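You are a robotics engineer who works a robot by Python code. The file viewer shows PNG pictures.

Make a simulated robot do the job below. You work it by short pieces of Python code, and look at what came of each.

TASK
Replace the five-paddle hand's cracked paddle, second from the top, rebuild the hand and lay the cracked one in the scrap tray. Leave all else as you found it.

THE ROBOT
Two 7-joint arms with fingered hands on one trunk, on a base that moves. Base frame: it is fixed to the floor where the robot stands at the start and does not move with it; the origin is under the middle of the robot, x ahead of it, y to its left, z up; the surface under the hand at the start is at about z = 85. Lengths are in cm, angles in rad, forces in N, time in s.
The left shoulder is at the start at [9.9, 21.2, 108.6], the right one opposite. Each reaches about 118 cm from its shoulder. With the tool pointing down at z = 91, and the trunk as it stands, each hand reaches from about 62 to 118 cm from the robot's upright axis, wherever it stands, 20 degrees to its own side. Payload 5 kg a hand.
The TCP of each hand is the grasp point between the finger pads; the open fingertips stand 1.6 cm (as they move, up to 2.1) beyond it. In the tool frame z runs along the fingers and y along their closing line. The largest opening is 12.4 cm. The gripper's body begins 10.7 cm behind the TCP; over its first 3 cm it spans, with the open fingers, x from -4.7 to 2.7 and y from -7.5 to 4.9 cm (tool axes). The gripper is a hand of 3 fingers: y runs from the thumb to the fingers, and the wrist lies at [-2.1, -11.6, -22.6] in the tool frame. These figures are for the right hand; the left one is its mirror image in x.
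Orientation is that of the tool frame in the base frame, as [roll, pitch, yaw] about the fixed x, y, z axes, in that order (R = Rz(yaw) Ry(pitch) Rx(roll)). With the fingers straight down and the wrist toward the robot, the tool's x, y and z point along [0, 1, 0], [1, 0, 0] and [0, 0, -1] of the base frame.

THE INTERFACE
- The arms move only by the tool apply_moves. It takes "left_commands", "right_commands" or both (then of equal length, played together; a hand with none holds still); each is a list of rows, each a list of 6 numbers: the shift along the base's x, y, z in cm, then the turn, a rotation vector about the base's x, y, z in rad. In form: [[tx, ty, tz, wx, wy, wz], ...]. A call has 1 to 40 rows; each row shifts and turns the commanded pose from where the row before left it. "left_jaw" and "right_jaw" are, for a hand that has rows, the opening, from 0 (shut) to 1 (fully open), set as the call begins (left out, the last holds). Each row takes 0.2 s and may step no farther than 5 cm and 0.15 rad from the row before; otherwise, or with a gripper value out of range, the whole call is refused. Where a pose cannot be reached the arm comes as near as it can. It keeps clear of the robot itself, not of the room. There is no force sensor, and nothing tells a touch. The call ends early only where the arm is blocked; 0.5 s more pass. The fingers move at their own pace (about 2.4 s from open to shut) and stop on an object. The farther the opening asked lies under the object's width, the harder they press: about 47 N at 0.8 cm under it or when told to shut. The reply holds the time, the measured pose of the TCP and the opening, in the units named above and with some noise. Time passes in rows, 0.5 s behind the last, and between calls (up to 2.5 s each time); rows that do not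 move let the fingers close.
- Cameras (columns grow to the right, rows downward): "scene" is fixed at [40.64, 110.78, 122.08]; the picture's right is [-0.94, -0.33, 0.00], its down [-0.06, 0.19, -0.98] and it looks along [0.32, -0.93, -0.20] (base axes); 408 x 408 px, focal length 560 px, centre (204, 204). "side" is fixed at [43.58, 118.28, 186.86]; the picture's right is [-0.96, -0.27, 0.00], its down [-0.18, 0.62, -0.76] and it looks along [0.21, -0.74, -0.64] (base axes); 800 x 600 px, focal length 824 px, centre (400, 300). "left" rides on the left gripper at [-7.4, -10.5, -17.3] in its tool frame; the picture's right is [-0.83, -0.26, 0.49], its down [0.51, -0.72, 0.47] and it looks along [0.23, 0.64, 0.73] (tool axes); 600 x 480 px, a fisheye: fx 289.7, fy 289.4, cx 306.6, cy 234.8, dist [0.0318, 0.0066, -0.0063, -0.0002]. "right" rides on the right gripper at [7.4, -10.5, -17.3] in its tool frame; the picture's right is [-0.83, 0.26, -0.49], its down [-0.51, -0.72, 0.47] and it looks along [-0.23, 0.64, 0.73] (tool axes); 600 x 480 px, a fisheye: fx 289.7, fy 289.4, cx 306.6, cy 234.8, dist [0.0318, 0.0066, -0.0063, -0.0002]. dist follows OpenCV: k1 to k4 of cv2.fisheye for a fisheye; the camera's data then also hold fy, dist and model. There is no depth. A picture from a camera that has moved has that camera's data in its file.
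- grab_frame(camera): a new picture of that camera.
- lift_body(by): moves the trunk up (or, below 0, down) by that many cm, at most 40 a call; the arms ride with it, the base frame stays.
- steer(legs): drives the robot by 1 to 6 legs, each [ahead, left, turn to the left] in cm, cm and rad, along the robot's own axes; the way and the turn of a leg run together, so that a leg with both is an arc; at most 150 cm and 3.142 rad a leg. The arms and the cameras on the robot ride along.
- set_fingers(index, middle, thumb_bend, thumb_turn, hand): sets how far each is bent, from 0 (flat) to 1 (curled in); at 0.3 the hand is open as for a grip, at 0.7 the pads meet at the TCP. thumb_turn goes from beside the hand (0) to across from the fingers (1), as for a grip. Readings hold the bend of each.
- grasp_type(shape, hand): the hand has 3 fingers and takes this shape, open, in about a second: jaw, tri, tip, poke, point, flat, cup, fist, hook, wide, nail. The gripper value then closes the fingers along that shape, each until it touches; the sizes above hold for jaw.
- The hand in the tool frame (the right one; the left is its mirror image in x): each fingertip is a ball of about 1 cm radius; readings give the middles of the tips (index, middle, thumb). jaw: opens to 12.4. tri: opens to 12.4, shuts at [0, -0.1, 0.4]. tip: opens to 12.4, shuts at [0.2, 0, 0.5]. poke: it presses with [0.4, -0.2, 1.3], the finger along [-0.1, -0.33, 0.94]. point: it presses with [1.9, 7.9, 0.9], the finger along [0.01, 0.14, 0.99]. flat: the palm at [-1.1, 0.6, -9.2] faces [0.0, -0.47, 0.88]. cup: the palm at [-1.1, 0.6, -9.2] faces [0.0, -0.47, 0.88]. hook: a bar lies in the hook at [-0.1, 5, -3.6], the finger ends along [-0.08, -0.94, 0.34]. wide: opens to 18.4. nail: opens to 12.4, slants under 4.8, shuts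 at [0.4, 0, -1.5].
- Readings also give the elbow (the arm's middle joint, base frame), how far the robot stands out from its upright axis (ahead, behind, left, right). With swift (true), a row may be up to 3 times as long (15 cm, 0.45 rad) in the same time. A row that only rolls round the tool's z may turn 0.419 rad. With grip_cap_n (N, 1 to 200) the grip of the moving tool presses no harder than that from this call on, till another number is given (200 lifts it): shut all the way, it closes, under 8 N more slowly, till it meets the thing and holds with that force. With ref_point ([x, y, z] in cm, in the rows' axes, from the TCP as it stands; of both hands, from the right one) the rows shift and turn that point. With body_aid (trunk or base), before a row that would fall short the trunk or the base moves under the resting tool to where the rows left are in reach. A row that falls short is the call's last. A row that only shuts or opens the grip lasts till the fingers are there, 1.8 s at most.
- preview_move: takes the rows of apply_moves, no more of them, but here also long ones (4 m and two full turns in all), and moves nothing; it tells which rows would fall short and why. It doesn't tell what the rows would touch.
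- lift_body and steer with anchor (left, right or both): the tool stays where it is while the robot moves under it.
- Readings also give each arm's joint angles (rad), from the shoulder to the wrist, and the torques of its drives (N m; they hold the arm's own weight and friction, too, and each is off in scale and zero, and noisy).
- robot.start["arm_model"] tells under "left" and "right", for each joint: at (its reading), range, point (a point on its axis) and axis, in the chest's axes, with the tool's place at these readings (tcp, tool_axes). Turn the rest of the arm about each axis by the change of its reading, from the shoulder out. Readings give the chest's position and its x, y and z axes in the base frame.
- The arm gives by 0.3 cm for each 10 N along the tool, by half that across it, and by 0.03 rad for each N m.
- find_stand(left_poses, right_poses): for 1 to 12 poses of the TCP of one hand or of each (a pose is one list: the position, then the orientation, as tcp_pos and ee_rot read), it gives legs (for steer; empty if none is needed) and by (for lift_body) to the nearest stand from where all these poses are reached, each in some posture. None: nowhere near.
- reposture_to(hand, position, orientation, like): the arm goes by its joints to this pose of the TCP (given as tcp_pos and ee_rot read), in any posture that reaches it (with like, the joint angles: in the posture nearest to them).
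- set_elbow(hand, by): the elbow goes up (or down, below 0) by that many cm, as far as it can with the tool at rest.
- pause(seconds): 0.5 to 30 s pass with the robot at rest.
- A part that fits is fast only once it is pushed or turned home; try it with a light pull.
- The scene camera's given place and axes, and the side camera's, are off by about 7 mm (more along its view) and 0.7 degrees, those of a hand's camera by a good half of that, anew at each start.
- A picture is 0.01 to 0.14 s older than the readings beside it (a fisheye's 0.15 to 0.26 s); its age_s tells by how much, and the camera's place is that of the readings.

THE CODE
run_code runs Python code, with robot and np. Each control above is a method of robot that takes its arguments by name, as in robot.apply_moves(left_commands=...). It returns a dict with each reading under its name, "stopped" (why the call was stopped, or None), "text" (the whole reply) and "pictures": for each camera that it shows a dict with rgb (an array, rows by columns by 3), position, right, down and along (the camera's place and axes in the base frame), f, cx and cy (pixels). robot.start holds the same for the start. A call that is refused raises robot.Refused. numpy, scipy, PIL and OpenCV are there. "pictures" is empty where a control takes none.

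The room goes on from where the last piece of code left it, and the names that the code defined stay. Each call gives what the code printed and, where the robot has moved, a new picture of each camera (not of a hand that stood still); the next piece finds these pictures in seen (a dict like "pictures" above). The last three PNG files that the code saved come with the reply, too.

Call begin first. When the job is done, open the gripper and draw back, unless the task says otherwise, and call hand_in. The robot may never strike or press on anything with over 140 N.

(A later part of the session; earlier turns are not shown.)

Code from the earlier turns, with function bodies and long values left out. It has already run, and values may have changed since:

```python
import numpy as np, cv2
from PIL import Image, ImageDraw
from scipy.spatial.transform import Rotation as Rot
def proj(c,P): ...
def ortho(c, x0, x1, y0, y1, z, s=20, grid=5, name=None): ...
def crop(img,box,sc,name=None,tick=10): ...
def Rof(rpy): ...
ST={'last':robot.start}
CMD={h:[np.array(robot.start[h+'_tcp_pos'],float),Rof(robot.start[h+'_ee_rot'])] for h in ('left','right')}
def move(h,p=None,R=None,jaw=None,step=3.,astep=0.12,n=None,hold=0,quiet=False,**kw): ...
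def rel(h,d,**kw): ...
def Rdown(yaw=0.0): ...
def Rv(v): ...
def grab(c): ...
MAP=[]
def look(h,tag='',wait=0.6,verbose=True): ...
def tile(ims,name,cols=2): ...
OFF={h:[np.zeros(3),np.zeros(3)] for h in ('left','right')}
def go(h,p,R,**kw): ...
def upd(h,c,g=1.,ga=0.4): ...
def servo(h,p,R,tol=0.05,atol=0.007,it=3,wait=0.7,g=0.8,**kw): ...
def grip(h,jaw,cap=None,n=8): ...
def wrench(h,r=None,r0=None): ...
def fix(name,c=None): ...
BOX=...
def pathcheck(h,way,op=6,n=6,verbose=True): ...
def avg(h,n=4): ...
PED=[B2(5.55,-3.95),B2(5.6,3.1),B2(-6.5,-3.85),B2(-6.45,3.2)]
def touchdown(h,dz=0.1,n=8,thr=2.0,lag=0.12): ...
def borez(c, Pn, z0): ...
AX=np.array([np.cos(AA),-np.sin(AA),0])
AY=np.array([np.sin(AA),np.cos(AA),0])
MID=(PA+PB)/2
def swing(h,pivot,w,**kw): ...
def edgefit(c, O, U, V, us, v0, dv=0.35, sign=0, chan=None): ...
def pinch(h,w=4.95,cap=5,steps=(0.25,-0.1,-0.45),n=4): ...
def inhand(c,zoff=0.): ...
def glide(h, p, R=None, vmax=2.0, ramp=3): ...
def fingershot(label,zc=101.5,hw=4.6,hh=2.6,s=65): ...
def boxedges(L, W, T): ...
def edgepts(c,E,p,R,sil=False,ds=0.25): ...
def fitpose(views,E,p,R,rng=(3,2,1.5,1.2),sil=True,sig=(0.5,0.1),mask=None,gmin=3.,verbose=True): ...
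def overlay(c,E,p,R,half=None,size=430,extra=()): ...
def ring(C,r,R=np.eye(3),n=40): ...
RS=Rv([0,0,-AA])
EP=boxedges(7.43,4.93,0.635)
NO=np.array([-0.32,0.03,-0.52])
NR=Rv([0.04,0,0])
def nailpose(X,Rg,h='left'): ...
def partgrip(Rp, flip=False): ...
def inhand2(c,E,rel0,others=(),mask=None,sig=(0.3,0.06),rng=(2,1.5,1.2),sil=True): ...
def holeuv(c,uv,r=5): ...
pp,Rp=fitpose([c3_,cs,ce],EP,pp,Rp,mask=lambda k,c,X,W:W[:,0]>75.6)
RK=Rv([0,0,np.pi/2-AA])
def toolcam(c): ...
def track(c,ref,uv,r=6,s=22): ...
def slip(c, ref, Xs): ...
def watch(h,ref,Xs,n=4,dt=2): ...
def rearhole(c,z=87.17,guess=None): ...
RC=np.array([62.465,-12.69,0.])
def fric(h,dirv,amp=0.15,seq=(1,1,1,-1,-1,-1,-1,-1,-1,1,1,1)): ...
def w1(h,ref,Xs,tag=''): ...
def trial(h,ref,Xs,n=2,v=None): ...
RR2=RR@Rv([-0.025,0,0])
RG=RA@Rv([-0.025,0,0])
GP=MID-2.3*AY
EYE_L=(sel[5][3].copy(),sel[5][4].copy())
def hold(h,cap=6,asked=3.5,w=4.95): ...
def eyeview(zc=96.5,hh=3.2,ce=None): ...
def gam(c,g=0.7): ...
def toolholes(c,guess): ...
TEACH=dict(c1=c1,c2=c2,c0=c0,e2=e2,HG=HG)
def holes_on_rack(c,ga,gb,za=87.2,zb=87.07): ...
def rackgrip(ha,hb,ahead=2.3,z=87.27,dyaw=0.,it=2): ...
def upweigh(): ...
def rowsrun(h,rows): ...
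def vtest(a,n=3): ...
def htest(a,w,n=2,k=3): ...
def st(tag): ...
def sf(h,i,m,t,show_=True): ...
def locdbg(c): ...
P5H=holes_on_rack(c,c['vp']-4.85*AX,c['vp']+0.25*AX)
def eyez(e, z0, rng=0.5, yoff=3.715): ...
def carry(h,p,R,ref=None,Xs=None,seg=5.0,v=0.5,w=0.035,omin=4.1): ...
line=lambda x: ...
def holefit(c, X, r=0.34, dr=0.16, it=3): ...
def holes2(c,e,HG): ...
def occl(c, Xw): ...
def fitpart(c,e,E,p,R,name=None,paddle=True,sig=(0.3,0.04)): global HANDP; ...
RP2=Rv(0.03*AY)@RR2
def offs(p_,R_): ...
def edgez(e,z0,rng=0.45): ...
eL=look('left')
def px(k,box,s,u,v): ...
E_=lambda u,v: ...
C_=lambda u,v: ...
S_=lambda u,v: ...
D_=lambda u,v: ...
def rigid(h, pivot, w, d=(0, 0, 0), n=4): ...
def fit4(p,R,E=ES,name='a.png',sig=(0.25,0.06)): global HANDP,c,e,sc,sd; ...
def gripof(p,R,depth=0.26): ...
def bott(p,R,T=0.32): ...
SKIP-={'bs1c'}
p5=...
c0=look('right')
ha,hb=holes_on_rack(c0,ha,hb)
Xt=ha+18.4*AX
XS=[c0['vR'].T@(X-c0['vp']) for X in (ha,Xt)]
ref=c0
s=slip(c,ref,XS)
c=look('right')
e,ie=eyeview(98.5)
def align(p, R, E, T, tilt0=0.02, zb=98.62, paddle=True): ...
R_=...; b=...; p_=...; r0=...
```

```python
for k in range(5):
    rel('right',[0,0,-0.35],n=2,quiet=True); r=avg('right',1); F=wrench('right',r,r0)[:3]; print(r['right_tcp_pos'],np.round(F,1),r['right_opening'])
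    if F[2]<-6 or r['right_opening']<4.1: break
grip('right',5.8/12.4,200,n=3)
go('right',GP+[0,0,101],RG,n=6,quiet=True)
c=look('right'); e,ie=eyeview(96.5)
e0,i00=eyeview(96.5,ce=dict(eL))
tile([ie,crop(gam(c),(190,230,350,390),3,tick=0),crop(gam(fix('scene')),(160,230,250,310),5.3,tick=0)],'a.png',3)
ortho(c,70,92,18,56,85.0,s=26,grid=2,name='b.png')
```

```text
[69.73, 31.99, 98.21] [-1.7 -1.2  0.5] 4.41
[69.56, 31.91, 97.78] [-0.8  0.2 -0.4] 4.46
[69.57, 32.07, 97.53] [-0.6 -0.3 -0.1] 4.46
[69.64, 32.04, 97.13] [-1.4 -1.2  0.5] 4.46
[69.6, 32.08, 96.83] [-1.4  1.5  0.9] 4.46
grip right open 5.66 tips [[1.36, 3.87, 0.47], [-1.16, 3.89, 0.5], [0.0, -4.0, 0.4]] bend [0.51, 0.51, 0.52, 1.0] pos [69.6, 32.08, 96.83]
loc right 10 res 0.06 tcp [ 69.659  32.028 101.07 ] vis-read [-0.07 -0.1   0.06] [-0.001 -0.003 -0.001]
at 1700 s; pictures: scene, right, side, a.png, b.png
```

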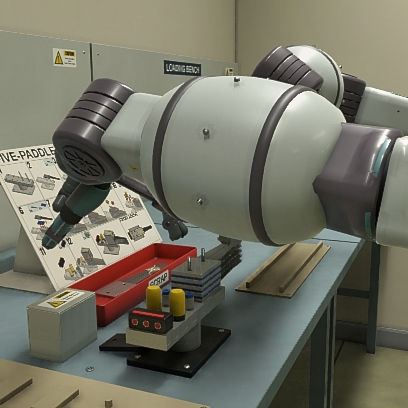

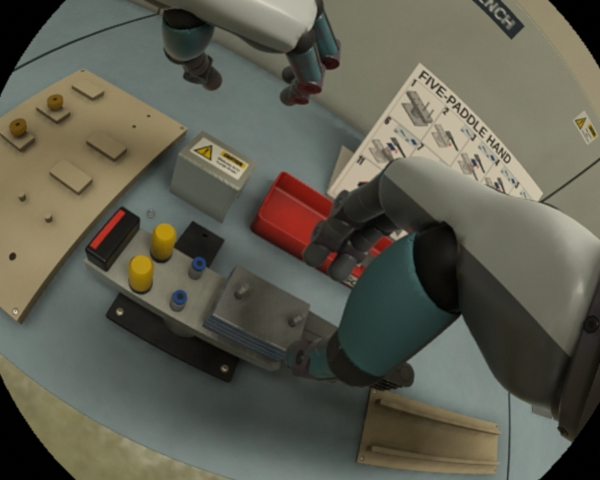

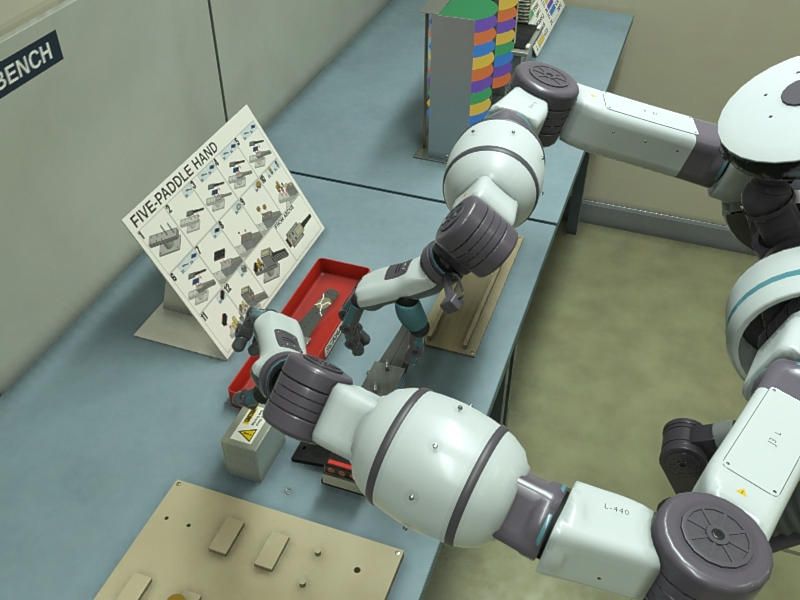

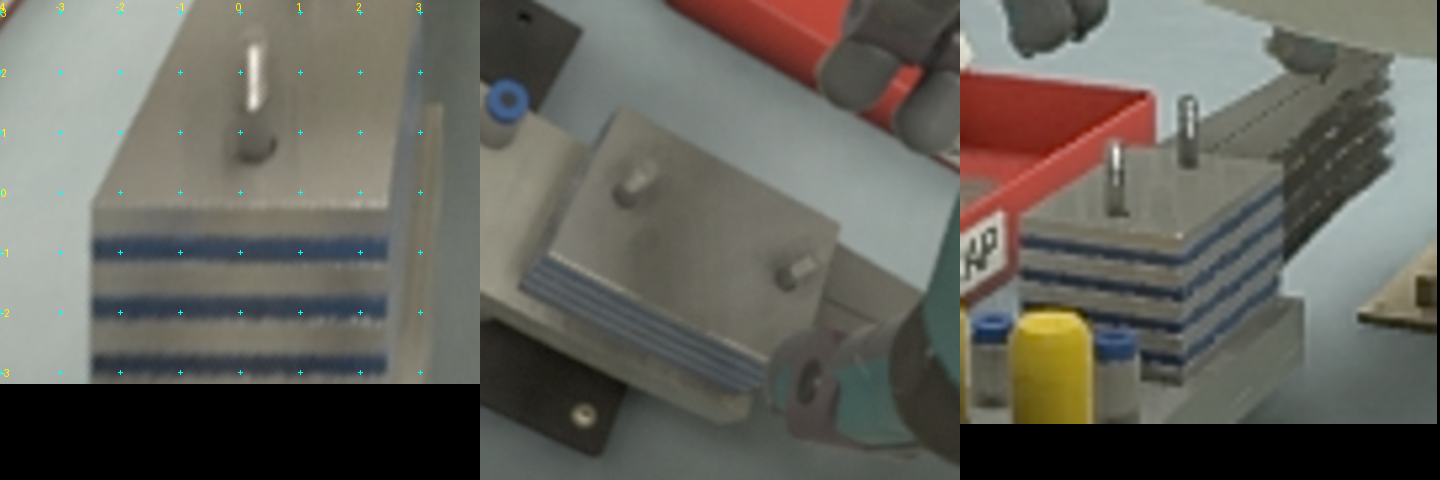

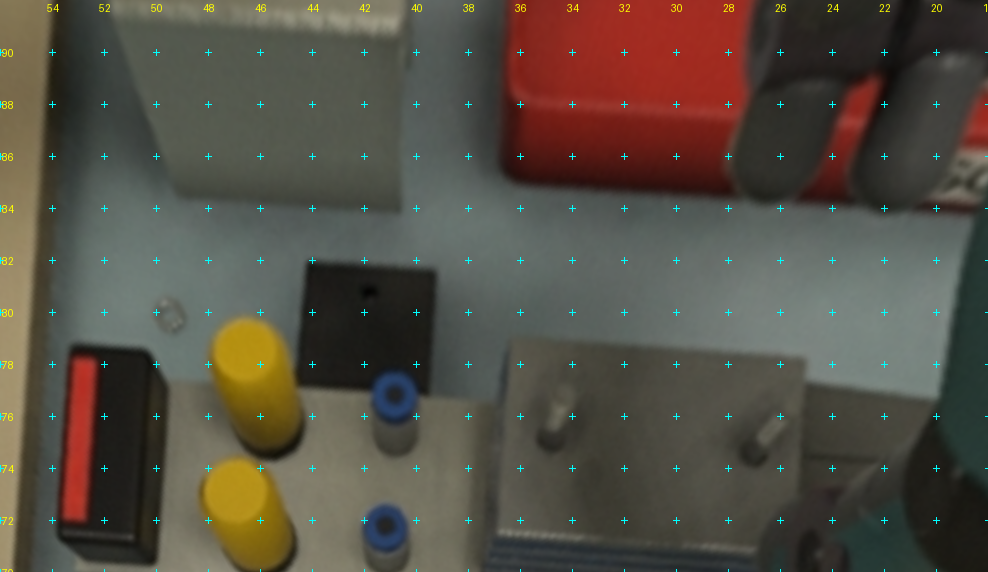

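```python
EYE_R=(np.array([84.75,17.73,99.6]),Rof([2.601,0.324,2.688]))
way=[(np.array([74,18,106.]),Rdown(0.5)),(EYE_R[0]+[0,-3,6],EYE_R[1]),EYE_R]
pathcheck('right',way,op=5.8)
move('right',*way[0],quiet=True); move('right',*way[1],jaw=0.1,quiet=True); move('right',*way[2])
eR=look('right',wait=0.8)
RPL=Rdown(-np.pi/2-0.07)@Rv([-0.025,0,0]); print(pp,Rp)
way=[(np.array([80,44,104.]),Rdown(-1.2)),(np.r_[pp[:2],99],RPL),(np.r_[pp[:2],91],RPL)]
pathcheck('left',way,op=5.8)
move('left',*way[0],quiet=True); go('left',*way[1],quiet=True)
c=servo('left',*way[2],it=1)
e=look('right'); sc=fix('scene')
tile([Image.fromarray(gam(c,0.6)),Image.fromarray(gam(e,0.6))],'a.png')
tile([overlay(k,EP,pp,Rp) for k in (c,e,sc)],'b.png',3)
```

```text
leg box 2.0 other 9.3 ik 0.00 [ 2.43  0.29 -1.4   1.68  1.3  -1.38  0.93]
  leg box 7.0 other 17.1 ik 0.00 [ 2.22  0.52 -1.36  1.68  1.31 -0.61 -0.03]
  leg box 7.2 other 16.8 ik 0.00 [ 2.15  0.47 -1.38  1.68  1.16 -0.57  0.05]
right t 1704.9 pos [84.96 18.16 98.89] rpy [2.601, 0.321, 2.692] open 1.09 err [ 0.21  0.43 -0.71] [0.001 0.003 0.004]
loc right 6 res 0.14 tcp [85.105 18.202 98.812] vis-read [ 0.23  0.   -0.14] [0.001 0.002 0.003]
[77.679 41.934 86.22 ] [[-0.07   0.986  0.154]
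 [-0.998 -0.07  -0.004]
 [ 0.006 -0.154  0.988]]
  leg box 5.6 other 16.2 ik 0.00 [-0.48  2.09  1.23  1.28  2.31 -1.35 -1.02]
  leg box 0.9 other 13.9 ik 0.00 [-0.59  2.14  1.27  1.24  2.41 -1.53 -1.42]
  leg box 0.4 other 14.0 ik 0.00 [-0.68  2.12  1.25  1.28  2.4  -1.43 -1.48]
 servo left n 5 err [-0.011  0.067  0.132] [-0.002  0.001  0.003] read-vis [-0.04  0.02 -0.09]
 servo left n 5 err [ 0.045 -0.043  0.006] [-0.002  0.001  0.003] read-vis [-0.11  0.02 -0.18]
loc right 6 res 0.13 tcp [85.093 18.242 98.864] vis-read [ 0.22 -0.03 -0.1 ] [0.001 0.001 0.003]
at 1712 s; pictures: scene, right, left, side, a.png, b.png
```

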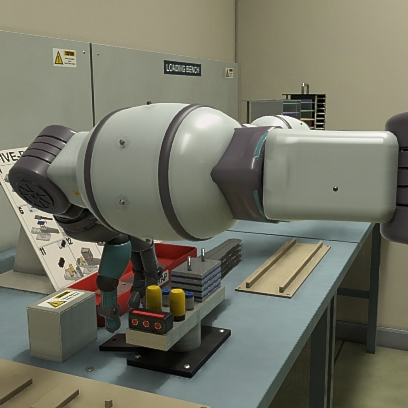

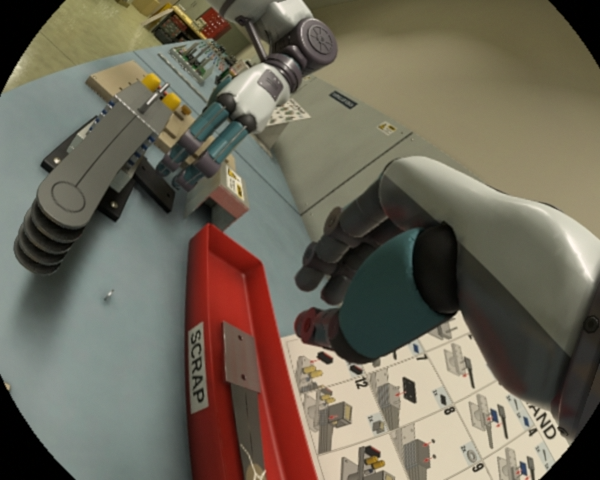

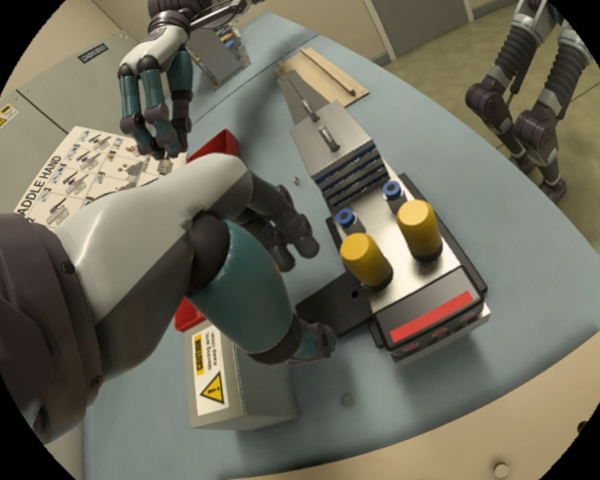

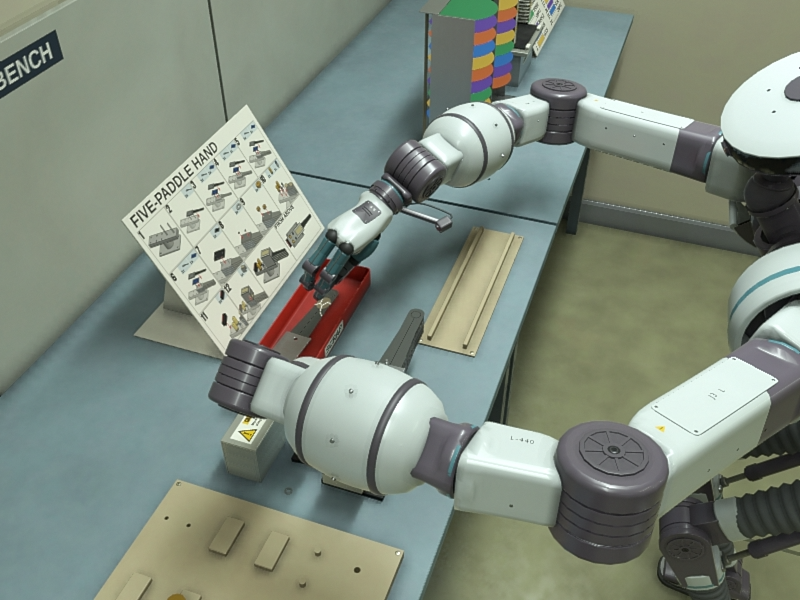

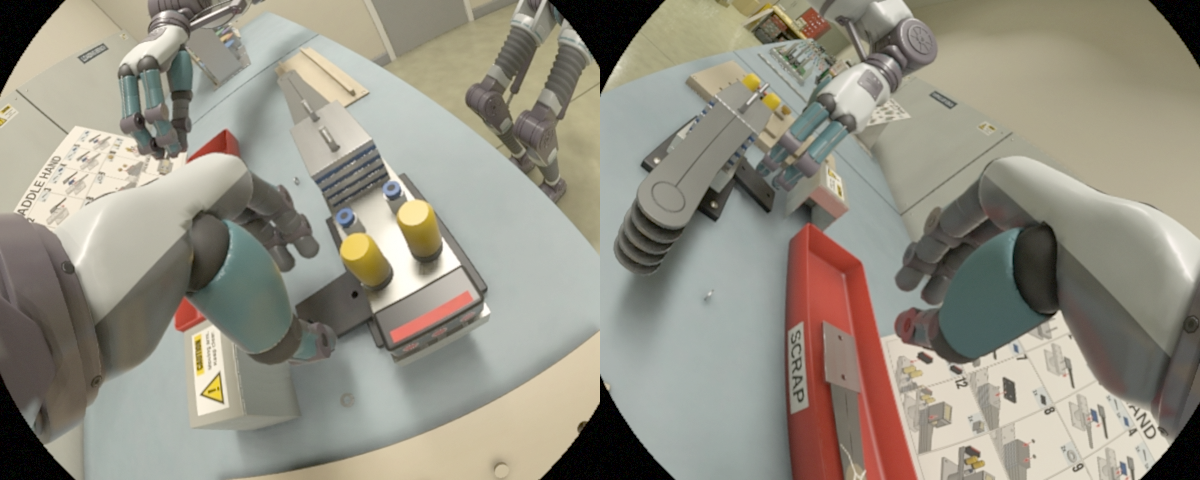

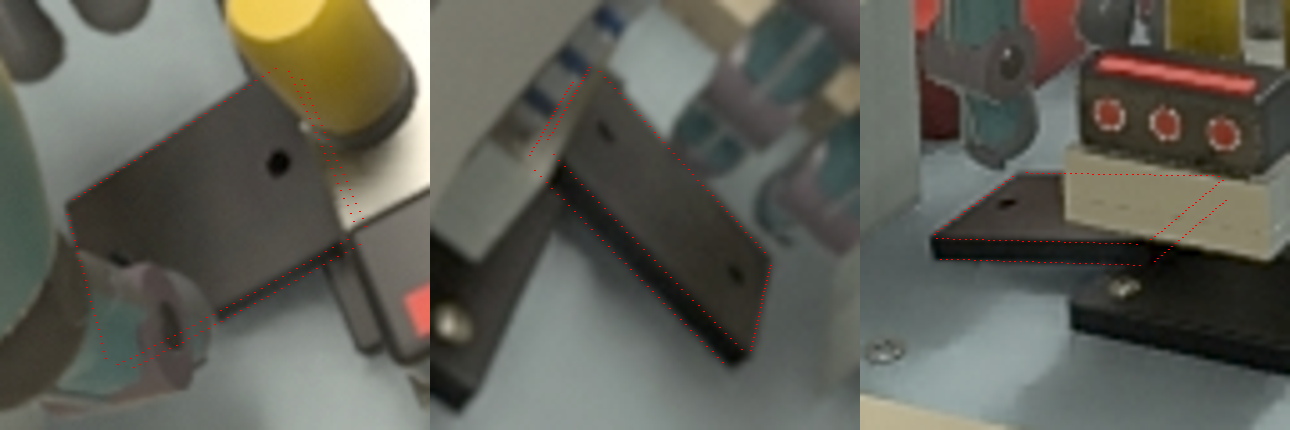

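```python
PLC=pp-0.08*AX
c=servo('left',np.r_[PLC[:2],87.2],RPL,it=2,step=0.8)
touchdown('left',dz=0.1,n=8,thr=2.0)
c=look('left'); print(c['vp'], CMD['left'][0]+OFF['left'][0])
```

```text
servo left n 6 err [-0.053 -0.081 -0.014] [-0.002  0.002  0.003] read-vis [-0.03  0.01 -0.05]
 servo left n 5 err [-0.087  0.072 -0.032] [-0.002  0.001  0.003] read-vis [-0.    0.02 -0.03]
 servo left n 6 err [ 0.052 -0.049 -0.026] [-0.002  0.002  0.003] read-vis [-0.06 -0.01 -0.09]
  down [77.63 41.79 87.05] lag -0.02 [-1.  -0.4  0.7]
  down [77.55 41.93 86.93] lag -0.05 [-1.5 -0.   0.4]
  down [77.63 41.93 86.82] lag -0.06 [-1.8 -0.5  0.4]
  down [77.64 41.93 86.79] lag 0.01 [-1.1 -0.4 -0.4]
  down [77.66 41.9  86.79] lag 0.12 [-3.  -1.  -1.8]
  down [77.67 41.87 86.8 ] lag 0.22 [-0.7  0.3 -4.7]
loc left 5 res 0.07 tcp [77.66  41.866 86.731] vis-read [0.   0.01 0.06] [-0.001 -0.001 -0.   ]
[77.66  41.866 86.731] [77.599 41.939 86.6  ]
at 1724 s; pictures: scene, left, side
```

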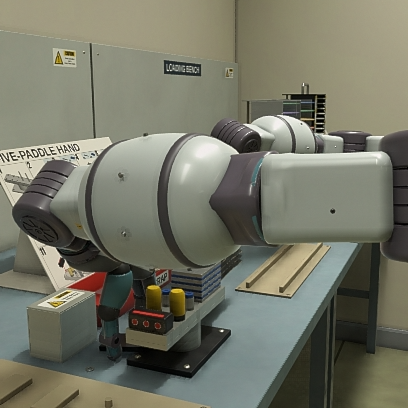

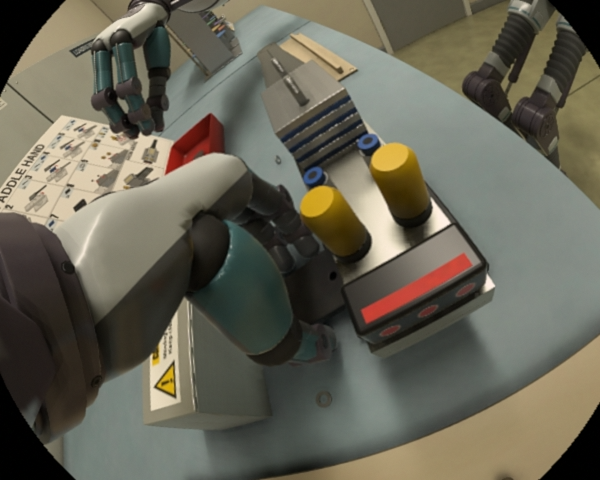

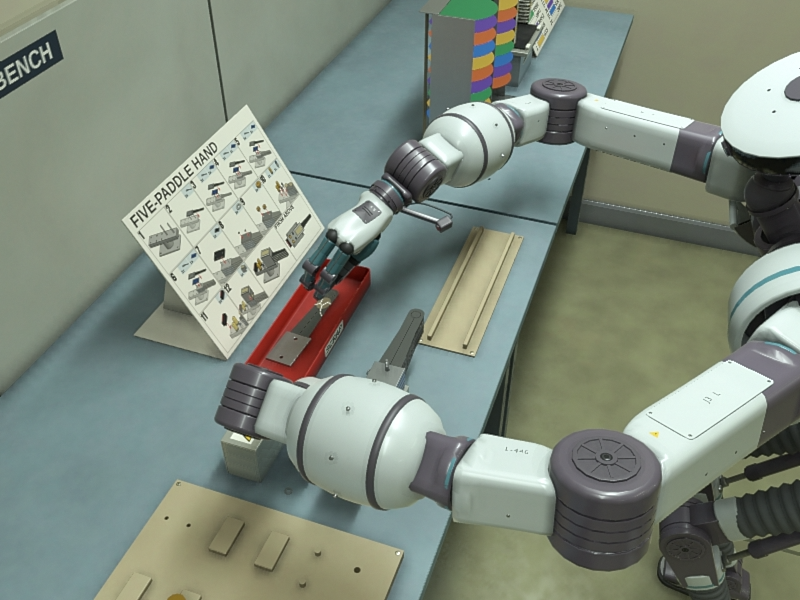

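```python
import inspect
import types,dis
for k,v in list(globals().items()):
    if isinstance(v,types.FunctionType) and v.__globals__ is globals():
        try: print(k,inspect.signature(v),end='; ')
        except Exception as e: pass
print()
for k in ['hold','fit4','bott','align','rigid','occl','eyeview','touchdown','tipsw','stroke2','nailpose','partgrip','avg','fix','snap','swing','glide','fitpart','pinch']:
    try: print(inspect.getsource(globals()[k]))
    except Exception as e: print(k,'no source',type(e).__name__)
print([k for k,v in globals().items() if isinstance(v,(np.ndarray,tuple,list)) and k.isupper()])
cl=look('left'); er=look('right')
tile([Image.fromarray(cl['rgb']),Image.fromarray(er['rgb'])],'a.png'); Image.fromarray(grab('side')['rgb']).save('b.png')
```

```text
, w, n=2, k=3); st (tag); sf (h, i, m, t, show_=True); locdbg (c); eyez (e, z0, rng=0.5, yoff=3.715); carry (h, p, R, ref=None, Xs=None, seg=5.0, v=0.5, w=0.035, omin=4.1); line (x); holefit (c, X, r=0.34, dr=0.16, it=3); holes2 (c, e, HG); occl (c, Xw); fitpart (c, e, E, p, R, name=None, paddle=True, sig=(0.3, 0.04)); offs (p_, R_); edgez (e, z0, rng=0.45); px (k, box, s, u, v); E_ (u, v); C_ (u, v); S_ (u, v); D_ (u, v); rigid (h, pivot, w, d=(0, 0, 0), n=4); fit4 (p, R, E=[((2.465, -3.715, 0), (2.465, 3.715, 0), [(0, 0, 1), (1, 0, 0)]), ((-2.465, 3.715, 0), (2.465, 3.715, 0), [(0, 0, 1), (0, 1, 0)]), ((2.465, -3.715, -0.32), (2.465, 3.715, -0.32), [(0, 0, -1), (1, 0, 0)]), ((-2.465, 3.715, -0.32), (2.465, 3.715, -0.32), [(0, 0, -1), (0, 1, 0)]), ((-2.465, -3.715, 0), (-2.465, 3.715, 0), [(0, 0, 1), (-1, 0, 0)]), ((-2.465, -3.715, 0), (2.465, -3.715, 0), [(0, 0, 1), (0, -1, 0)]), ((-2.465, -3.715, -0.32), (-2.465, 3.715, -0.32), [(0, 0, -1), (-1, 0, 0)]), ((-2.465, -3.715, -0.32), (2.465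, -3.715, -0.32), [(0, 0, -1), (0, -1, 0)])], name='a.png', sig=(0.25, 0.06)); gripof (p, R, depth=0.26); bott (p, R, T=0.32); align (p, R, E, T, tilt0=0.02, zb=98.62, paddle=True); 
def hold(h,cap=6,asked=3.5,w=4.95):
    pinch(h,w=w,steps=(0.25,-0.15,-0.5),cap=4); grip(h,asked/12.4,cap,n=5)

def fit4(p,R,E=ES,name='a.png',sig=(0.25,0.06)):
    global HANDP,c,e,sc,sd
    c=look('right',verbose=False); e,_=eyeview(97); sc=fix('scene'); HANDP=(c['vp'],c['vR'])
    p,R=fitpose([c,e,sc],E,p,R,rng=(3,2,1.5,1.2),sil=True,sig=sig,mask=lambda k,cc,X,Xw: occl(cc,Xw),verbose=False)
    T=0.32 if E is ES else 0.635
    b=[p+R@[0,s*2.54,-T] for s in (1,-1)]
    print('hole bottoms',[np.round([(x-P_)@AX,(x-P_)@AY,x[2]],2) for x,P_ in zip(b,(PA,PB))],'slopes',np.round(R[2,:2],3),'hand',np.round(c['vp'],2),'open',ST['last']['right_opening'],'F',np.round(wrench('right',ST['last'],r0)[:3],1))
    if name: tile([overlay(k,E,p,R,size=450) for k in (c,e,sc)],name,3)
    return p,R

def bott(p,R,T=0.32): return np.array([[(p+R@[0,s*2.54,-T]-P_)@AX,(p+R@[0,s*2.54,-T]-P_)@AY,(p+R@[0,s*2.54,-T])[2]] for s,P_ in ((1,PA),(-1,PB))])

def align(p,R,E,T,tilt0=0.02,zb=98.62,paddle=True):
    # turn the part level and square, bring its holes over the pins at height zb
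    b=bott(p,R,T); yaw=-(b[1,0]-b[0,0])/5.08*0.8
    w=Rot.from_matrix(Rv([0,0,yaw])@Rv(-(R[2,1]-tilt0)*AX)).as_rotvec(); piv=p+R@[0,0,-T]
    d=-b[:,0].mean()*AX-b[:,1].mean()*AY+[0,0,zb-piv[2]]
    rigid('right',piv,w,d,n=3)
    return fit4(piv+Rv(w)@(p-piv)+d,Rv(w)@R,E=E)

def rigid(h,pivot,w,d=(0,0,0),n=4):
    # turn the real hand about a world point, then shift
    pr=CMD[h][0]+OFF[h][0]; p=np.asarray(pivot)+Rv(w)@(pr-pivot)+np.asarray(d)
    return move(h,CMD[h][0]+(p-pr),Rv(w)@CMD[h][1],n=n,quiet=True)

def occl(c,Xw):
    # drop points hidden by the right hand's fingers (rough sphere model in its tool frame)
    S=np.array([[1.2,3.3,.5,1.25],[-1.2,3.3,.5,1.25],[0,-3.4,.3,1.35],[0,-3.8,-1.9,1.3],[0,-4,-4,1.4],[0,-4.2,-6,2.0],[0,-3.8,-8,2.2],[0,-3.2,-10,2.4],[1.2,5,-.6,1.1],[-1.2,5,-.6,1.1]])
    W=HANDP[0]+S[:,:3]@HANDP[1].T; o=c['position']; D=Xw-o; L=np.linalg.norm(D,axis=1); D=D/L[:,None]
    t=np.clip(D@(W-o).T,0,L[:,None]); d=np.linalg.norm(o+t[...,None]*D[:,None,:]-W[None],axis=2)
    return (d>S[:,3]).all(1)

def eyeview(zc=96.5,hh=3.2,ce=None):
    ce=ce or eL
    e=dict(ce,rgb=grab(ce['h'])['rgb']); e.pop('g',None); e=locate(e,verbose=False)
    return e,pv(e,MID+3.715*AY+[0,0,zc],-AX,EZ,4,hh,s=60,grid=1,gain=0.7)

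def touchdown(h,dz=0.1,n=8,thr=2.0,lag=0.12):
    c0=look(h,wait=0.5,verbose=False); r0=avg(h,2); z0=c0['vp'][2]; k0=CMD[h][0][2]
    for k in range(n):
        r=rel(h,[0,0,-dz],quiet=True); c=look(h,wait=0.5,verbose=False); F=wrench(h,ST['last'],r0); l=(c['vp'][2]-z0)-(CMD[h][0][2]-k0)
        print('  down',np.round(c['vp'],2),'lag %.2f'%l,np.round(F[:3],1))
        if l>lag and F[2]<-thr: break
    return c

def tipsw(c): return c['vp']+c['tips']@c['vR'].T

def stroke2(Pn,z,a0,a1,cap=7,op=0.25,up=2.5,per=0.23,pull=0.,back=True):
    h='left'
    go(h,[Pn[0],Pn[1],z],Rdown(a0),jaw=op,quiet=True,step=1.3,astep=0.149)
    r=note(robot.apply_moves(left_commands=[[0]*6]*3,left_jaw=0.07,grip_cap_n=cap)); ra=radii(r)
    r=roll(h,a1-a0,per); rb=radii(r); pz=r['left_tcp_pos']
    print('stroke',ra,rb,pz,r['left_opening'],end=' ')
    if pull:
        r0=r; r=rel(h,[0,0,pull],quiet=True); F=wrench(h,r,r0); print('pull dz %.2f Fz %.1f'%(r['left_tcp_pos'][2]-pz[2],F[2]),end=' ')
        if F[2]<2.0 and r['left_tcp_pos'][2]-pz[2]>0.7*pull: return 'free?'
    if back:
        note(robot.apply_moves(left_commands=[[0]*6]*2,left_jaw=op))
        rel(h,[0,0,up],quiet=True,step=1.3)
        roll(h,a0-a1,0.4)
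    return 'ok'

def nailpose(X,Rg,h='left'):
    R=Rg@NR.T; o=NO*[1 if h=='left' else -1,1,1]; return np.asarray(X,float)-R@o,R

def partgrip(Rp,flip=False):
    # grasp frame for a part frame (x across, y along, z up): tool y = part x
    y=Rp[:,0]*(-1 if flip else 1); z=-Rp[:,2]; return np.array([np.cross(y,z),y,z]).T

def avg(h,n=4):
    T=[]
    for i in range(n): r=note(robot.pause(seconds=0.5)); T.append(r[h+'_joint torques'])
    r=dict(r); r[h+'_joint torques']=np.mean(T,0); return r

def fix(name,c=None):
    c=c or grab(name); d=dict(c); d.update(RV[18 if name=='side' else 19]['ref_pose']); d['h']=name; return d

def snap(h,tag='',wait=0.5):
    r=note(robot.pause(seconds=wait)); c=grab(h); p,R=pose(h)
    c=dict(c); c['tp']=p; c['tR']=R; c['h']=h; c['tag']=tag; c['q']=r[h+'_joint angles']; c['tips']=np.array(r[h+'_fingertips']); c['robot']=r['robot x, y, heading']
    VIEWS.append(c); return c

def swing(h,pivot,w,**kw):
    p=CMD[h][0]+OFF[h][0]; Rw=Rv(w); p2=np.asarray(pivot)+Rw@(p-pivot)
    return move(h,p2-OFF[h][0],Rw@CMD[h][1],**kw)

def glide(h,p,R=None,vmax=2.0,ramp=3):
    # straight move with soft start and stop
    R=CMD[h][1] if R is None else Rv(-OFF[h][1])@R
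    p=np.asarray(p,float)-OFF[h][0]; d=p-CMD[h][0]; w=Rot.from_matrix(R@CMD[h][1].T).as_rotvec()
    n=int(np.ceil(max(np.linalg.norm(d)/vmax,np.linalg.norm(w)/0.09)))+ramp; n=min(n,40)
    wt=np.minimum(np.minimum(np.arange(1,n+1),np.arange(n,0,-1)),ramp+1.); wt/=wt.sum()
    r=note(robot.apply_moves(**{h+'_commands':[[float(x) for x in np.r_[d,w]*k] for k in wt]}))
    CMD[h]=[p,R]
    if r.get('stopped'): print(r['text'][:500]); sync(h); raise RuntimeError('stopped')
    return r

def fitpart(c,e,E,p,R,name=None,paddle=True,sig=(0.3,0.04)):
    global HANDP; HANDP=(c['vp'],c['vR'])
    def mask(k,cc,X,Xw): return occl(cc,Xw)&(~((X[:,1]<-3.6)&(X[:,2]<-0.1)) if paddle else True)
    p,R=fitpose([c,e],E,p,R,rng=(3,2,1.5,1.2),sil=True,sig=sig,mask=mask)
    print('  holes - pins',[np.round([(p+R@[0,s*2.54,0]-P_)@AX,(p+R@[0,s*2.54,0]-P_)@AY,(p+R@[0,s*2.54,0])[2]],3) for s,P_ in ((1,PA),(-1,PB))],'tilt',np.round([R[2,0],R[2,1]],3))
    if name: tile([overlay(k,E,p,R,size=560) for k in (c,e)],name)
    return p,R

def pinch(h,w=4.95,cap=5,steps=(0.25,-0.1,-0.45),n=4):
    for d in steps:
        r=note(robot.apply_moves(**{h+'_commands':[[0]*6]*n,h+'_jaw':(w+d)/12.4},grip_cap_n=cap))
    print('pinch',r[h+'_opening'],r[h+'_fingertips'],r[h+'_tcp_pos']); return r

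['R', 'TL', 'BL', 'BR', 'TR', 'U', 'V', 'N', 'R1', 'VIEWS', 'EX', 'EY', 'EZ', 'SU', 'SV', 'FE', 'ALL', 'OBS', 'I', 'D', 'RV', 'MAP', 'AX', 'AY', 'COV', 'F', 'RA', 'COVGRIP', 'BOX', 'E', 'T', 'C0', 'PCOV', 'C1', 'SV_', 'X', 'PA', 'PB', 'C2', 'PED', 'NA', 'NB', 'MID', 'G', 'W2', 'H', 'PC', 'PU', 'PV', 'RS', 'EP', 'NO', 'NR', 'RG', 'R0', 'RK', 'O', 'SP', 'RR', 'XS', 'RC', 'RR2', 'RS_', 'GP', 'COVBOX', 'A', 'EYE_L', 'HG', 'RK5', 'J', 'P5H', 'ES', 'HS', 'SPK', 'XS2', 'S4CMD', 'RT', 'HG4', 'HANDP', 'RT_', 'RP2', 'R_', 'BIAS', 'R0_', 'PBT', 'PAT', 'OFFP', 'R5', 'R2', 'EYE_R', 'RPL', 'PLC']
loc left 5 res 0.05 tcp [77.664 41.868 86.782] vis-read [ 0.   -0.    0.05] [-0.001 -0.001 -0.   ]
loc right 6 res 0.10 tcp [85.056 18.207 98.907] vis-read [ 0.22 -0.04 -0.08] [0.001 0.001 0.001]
at 1725 s; pictures: scene, side, a.png, b.png
```

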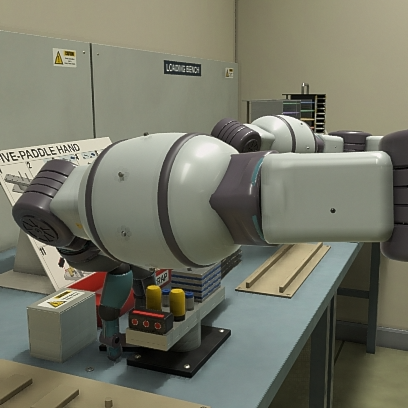

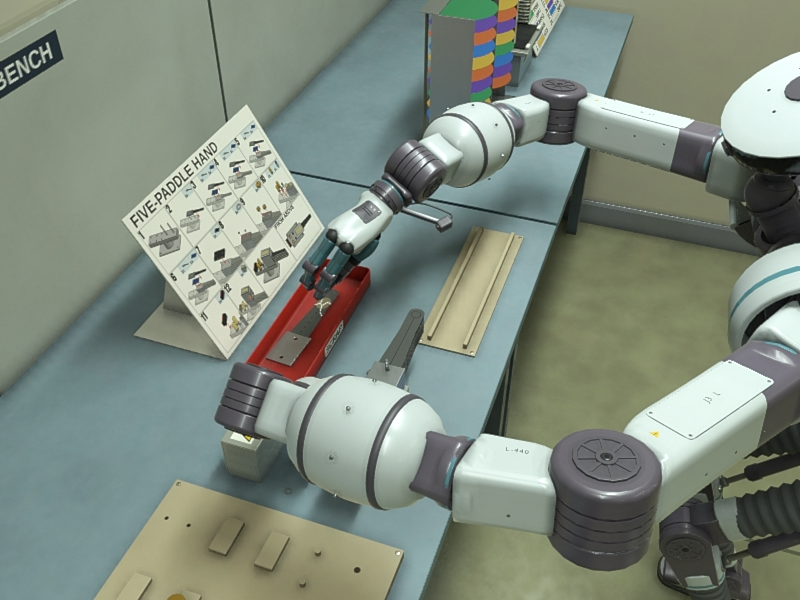

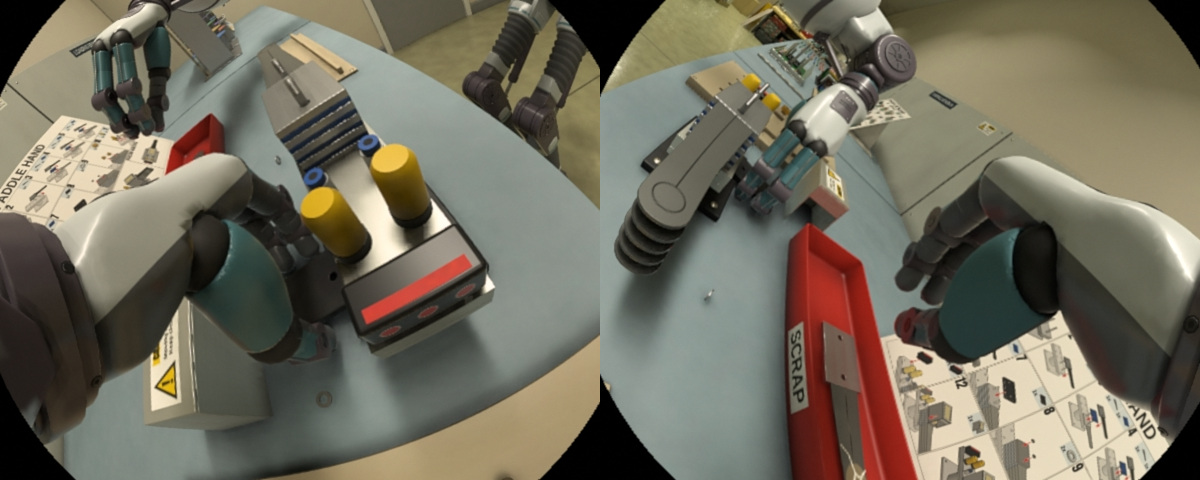

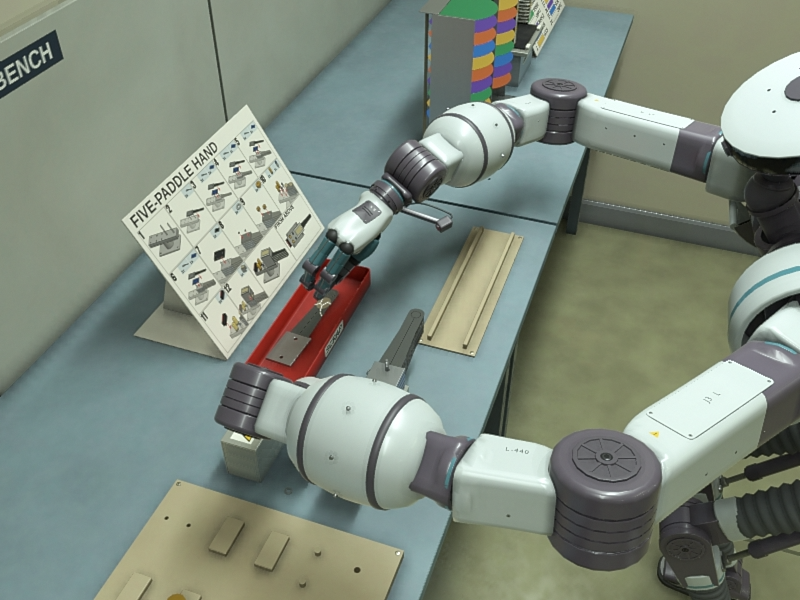

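```python
print(pp,Rp,RPL,OFF,CMD,BOX,SKIP,[(f['name'],np.round(f['X'],1)) for f in MAP],EYE_L,EYE_R,NR,NO,PED)
print(ST['last']['text'])
tile([overlay(cl,EP,pp,Rp,size=600),overlay(er,EP,pp,Rp,size=600)],'a.png')
```

```text
[77.679 41.934 86.22 ] [[-0.07   0.986  0.154]
 [-0.998 -0.07  -0.004]
 [ 0.006 -0.154  0.988]] [[ 0.998 -0.07  -0.002]
 [-0.07  -0.997 -0.025]
 [ 0.     0.025 -1.   ]] {'left': [array([ 0.131, -0.085, -0.01 ]), array([-0.001, -0.002,  0.01 ])], 'right': [array([ 0.166,  0.548, -0.823]), array([ 0.005, -0.   ,  0.001])]} {'left': [array([77.468, 42.024, 86.61 ]), array([[ 0.997, -0.08 , -0.004],
       [-0.08 , -0.997, -0.024],
       [-0.002,  0.025, -1.   ]])], 'right': [array([84.75, 17.73, 99.6 ]), array([[-0.852,  0.228,  0.471],
       [ 0.415,  0.842,  0.343],
       [-0.318,  0.488, -0.813]])]} [((54, -60, 60), (130, 130, 85.2)), ((66, 29.5, 85), (74.5, 51, 98.4)), ((66.5, 13, 91), (72, 31, 97.2)), ((83, -3, 85), (97, 37, 89.2)), ((56, -26, 85), (81, 14, 87.5)), ((60, 52, 85), (98, 81, 87.5)), ((98, -19, 85), (120, 27, 112)), ((84, 40, 85), (90.5, 49.5, 92.9)), ((83.8, 40, 85), (90.2, 49.2, 92.8))] {'lab2', 'bs1', 'rk0d', 'rk1d', 'lab1'} [('sh5_4', array([113. ,  20.3, 108.3])), ('sh5_11', array([109.6,  20.5, 102.5])), ('sh5_19', array([105.8,  20.7,  95.9])), ('sh5_26', array([102.5,  20.8,  90.1])), ('sh13_4', array([112.4,  12.6, 108.4])), ('sh13_11', array([109.1,  12.7, 102.6])), ('sh13_19', array([105.3,  13. ,  96. ])), ('sh13_26', array([101.9,  13.1,  90.2])), ('sh21_11', array([108.5,   5.1, 102.6])), ('sh21_19', array([104.8,   5.2,  96. ])), ('sh21_26', array([101.4,   5.5,  90.3])), ('sh29_19', array([104.2,  -2.2,  96.1])), ('sh29_26', array([100.9,  -2.1,  90.4])), ('sh37_19', array([103.7,  -9.9,  96.2])), ('sh37_26', array([100.3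,  -9.8,  90.3])), ('lab1', array([69.7, 36.1, 99.6])), ('lab2', array([69.8, 32.7, 99.6])), ('pb0', array([65.7, 60.1, 86.5])), ('pb1', array([66. , 65.7, 86.5])), ('pb2', array([66.5, 71.1, 86.5])), ('pb3', array([66.9, 76.5, 86.5])), ('pb4', array([90.9, 59.9, 86.6])), ('pb5', array([94.4, 59.6, 86.6])), ('pb6', array([61. , 56.1, 86.5])), ('pb7', array([62.7, 79.7, 86.4])), ('bs0', array([66.3, 46.1, 85.9])), ('bs1', array([65.5, 33.5, 85.9])), ('rk0', array([68.6, 12.4, 85.5])), ('rk1', array([59.2, 13.1, 85.4])), ('cov', array([86.7, 44.2, 92.6])), ('scrap0', array([83.6, 19.9, 87.2])), ('scrap1', array([83.4, 16.1, 87.2])), ('pb1b', array([66. , 65.7, 86.5])), ('pb2b', array([66.5, 71.1, 86.5])), ('pb3b', array([66.9, 76.5, 86.5])), ('pb4b', array([90.9, 59.9, 86.6])), ('pb5b', array([94.4, 59.6, 86.6])), ('pb6b', array([61. , 56.1, 86.5])), ('rk2', array([ 56.9, -23.2,  85.4])), ('rk3', array([ 66.4, -23.9,  85.4])), ('rk1c', array([59.2, 13.1, 85.4])), ('rk3c', array([ 66.4, -23.9,  85.4])), ('rk4', array([ 58.6, -22.9,  86.5])), ('rk5', array([ 65. , -23.3,  86.5])), ('bs1c', array([65.5, 33.5, 85.9])), ('rk0d', array([69.2, 12.6, 85.5])), ('rk1d', array([59.6, 13.3, 85.5]))] (array([ 86.053,  45.11 , 104.363]), array([[ 0.734,  0.233,  0.638],
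       [ 0.405, -0.904, -0.136],
       [ 0.545,  0.358, -0.758]])) (array([84.75, 17.73, 99.6 ]), array([[-0.852,  0.228,  0.471],
       [ 0.415,  0.842,  0.343],
       [-0.318,  0.488, -0.813]])) [[ 1.     0.     0.   ]
 [ 0.     0.999 -0.04 ]
 [ 0.     0.04   0.999]] [-0.32  0.03 -0.52] [array([77.708, 60.71 , 87.15 ]), array([84.741, 60.216, 87.15 ]), array([78.567, 72.729, 87.15 ]), array([85.6  , 72.236, 87.15 ])]
time: 1725.4
left_tcp_pos: [77.66, 41.87, 86.72]
left_ee_rot: [3.121, 0.001, -0.068]
left_opening: 5.81
left_shape: tri
left_bend: [0.52, 0.52, 0.52, 1.0]
left_fingertips: [[-1.36, 3.89, 0.44], [1.2, 3.85, 0.36], [-0.01, -3.93, 0.38]]
left_joint angles: [-0.726, 2.112, 1.236, 1.288, 2.389, -1.382, -1.511]
left_joint torques: [33.6, 5.72, 19.63, -3.44, 0.99, 0.42, -0.07]
left_elbow: [37.15, 60.37, 113.1]
right_tcp_pos: [84.84, 18.25, 98.99]
right_ee_rot: [2.602, 0.323, 2.694]
right_opening: 1.09
right_shape: tri
right_bend: [0.65, 0.66, 0.66, 1.0]
right_fingertips: [[1.22, 1.61, 0.49], [-1.16, 1.63, 0.54], [-0.01, -1.67, 0.34]]
right_joint angles: [2.142, 0.468, -1.415, 1.667, 1.159, -0.532, 0.049]
right_joint torques: [44.01, -1.14, 19.85, 1.11, 0.0, 1.74, 0.31]
right_elbow: [53.92, -39.47, 106.67]
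trunk travel left (down, up): [-27.5, 28.8]
robot x, y, heading: [-0.12, 0.1, -0.0]
stands out: [88.1, 29.7, 69.6, 47.7]
chest position: [8.09, 0.01, 109.99]
chest axes: [[0.8078, 0.0001, -0.5894], [0.0, 1.0, 0.0002], [0.5894, -0.0002, 0.8078]]
at 1725 s; pictures: a.png
```

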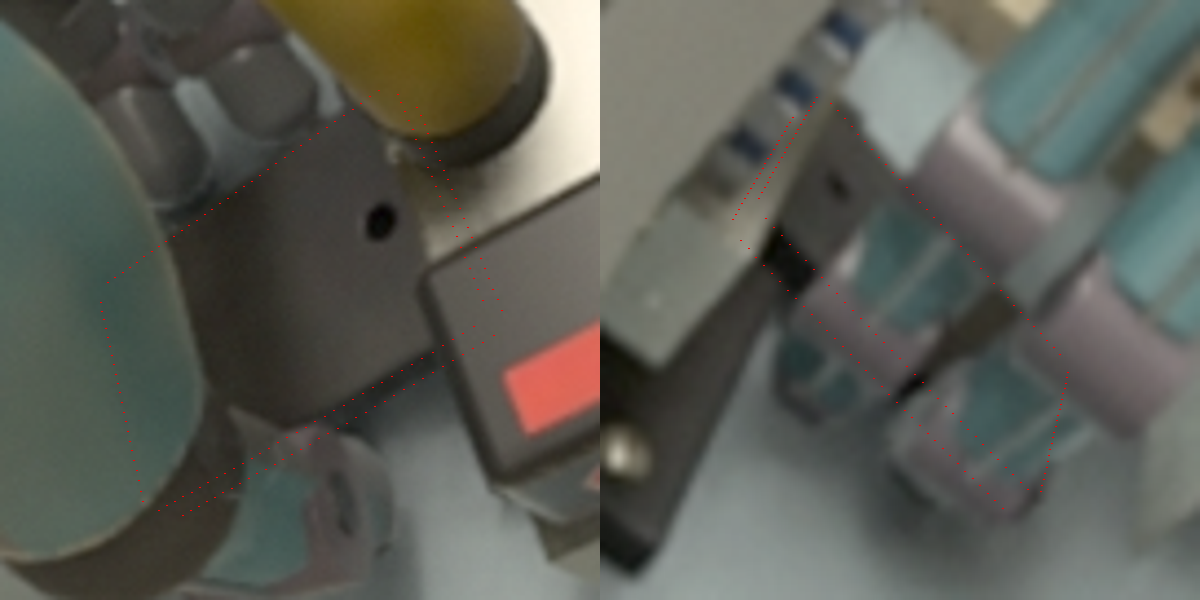

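```python
h='left'
rel(h,[0.03,0.03,0.14],quiet=True); c=look(h); r0=avg(h,2)
hold(h,cap=8)
ref=look(h); print(np.round(wrench(h,ST['last'],r0),1))
# points on the plate in the tool frame
hole=pp+Rp@[0,-2.54,0]; 
XL=[ref['vR'].T@(X-ref['vp']) for X in (hole,pp+Rp@[2.465,0.3,0],pp+Rp@[-2.465,-1.6,0])]
print([proj(toolcam(ref),X) for X in XL])
e0=look('right')
rel(h,[0,0,0.5],n=4,quiet=True); c=look(h); e1=look('right')
print(slip(c,ref,XL),ST['last']['left_opening'],np.round(wrench(h,avg(h,2),r0),1))
tile([overlay(k,EP,pp,Rp,size=450) for k in (ref,e0,c,e1)],'a.png')
```

```text
loc left 5 res 0.09 tcp [77.788 41.853 86.741] vis-read [-0.    0.01  0.1 ] [-0.002 -0.002 -0.   ]
pinch 4.61 [[-1.14, 3.28, 0.52], [1.24, 3.34, 0.48], [0.02, -3.45, 0.4]] [77.72, 41.93, 86.71]
grip left open 4.58 tips [[-1.29, 3.21, 0.51], [1.21, 3.18, 0.49], [-0.03, -3.41, 0.36]] bend [0.56, 0.56, 0.55, 1.0] pos [77.73, 41.92, 86.69]
loc left 5 res 0.08 tcp [77.729 41.925 86.767] vis-read [-0.    0.    0.08] [-0.001 -0.002 -0.   ]
[ 2.5 -0.3 -0.  -0.4  0.6 -0.3]
[array([333.464, 276.263]), array([297.559, 270.053]), array([333.378, 310.983])]
loc right 6 res 0.10 tcp [85.07  18.23  98.893] vis-read [ 0.21 -0.05 -0.09] [0.001 0.001 0.001]
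loc left 6 res 0.06 tcp [77.658 41.931 87.186] vis-read [0.07 0.04 0.06] [-0.001 -0.     0.   ]
loc right 6 res 0.12 tcp [85.109 18.245 98.855] vis-read [ 0.17 -0.05 -0.07] [-0.     0.     0.002]
[(0.95, -0.091, 0.08), (0.96, 0.029, -0.58), (0.99, -0.104, 0.26)] 4.58 [-0.2 -0.3  3.1  0.1 -0.  -0. ]
at 1737 s; pictures: scene, left, side, a.png
```

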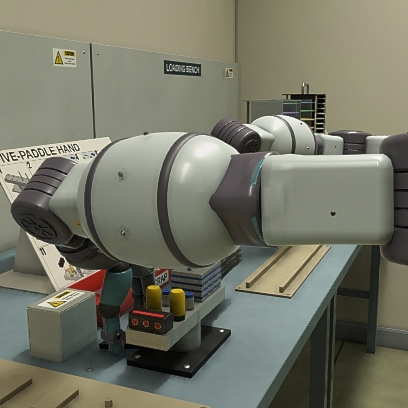

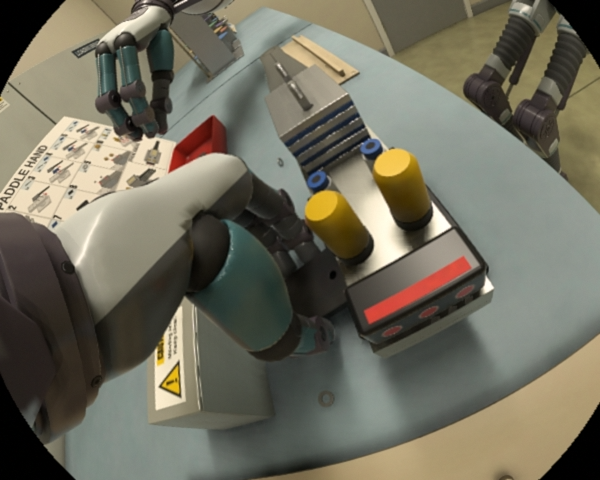

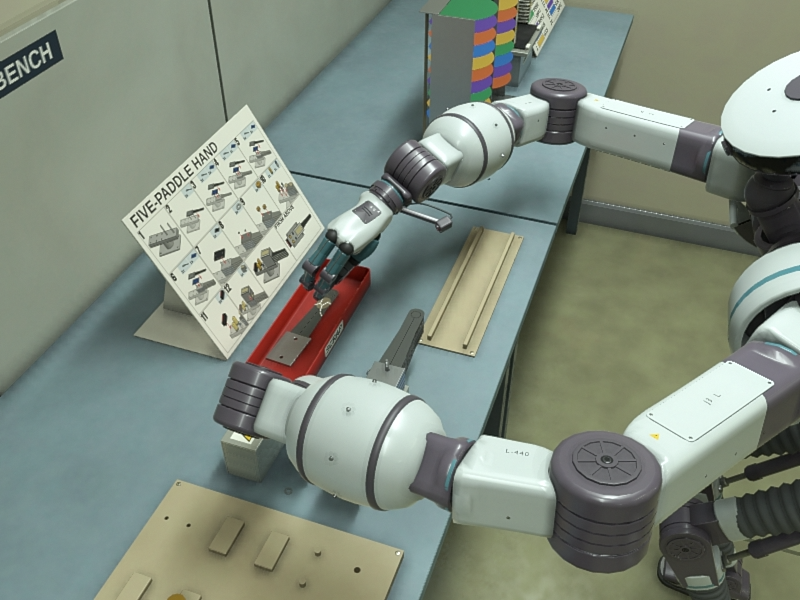

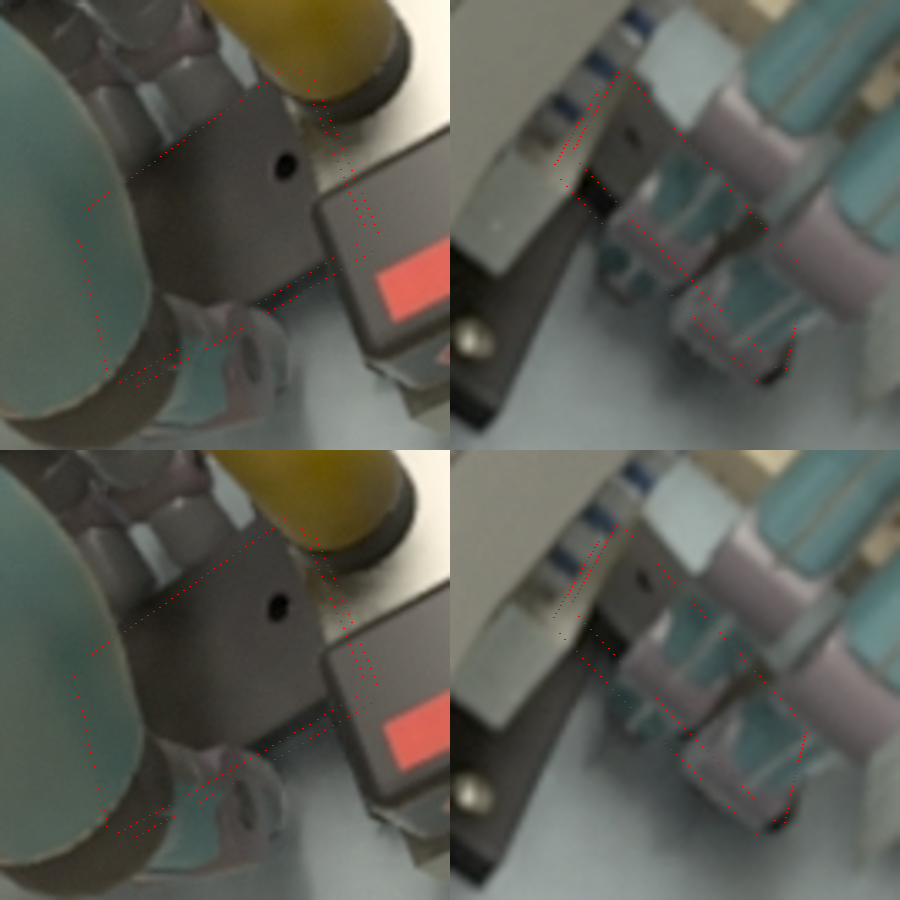

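```python
rel(h,[0.2,0,0.5],n=4,quiet=True); c2=look(h); e2=look('right')
print(slip(c2,ref,XL),ST['last']['left_opening'],np.round(wrench(h,avg(h,2),r0),1))
def mv(c): return c['vp']+c['vR']@ref['vR'].T@(pp-ref['vp']), c['vR']@ref['vR'].T@Rp
sc=fix('scene')
tile([overlay(k,EP,*mv(c2),size=500) for k in (c2,e2,sc)]+[overlay(e1,EP,*mv(c),size=500)],'a.png')
```

```text
loc left 6 res 0.07 tcp [77.85  41.917 87.707] vis-read [0.07 0.02 0.12] [-0.001 -0.001 -0.001]
loc right 6 res 0.12 tcp [85.108 18.247 98.848] vis-read [ 0.16 -0.05 -0.06] [-0.     0.     0.002]
[(0.98, -0.041, -0.24), (0.96, 0.077, -1.05), (0.99, 0.06, -2.34)] 4.53 [ 0.4  0.3  3.4  0.1  0.2 -0.1]
at 1741 s; pictures: scene, left, side, a.png
```

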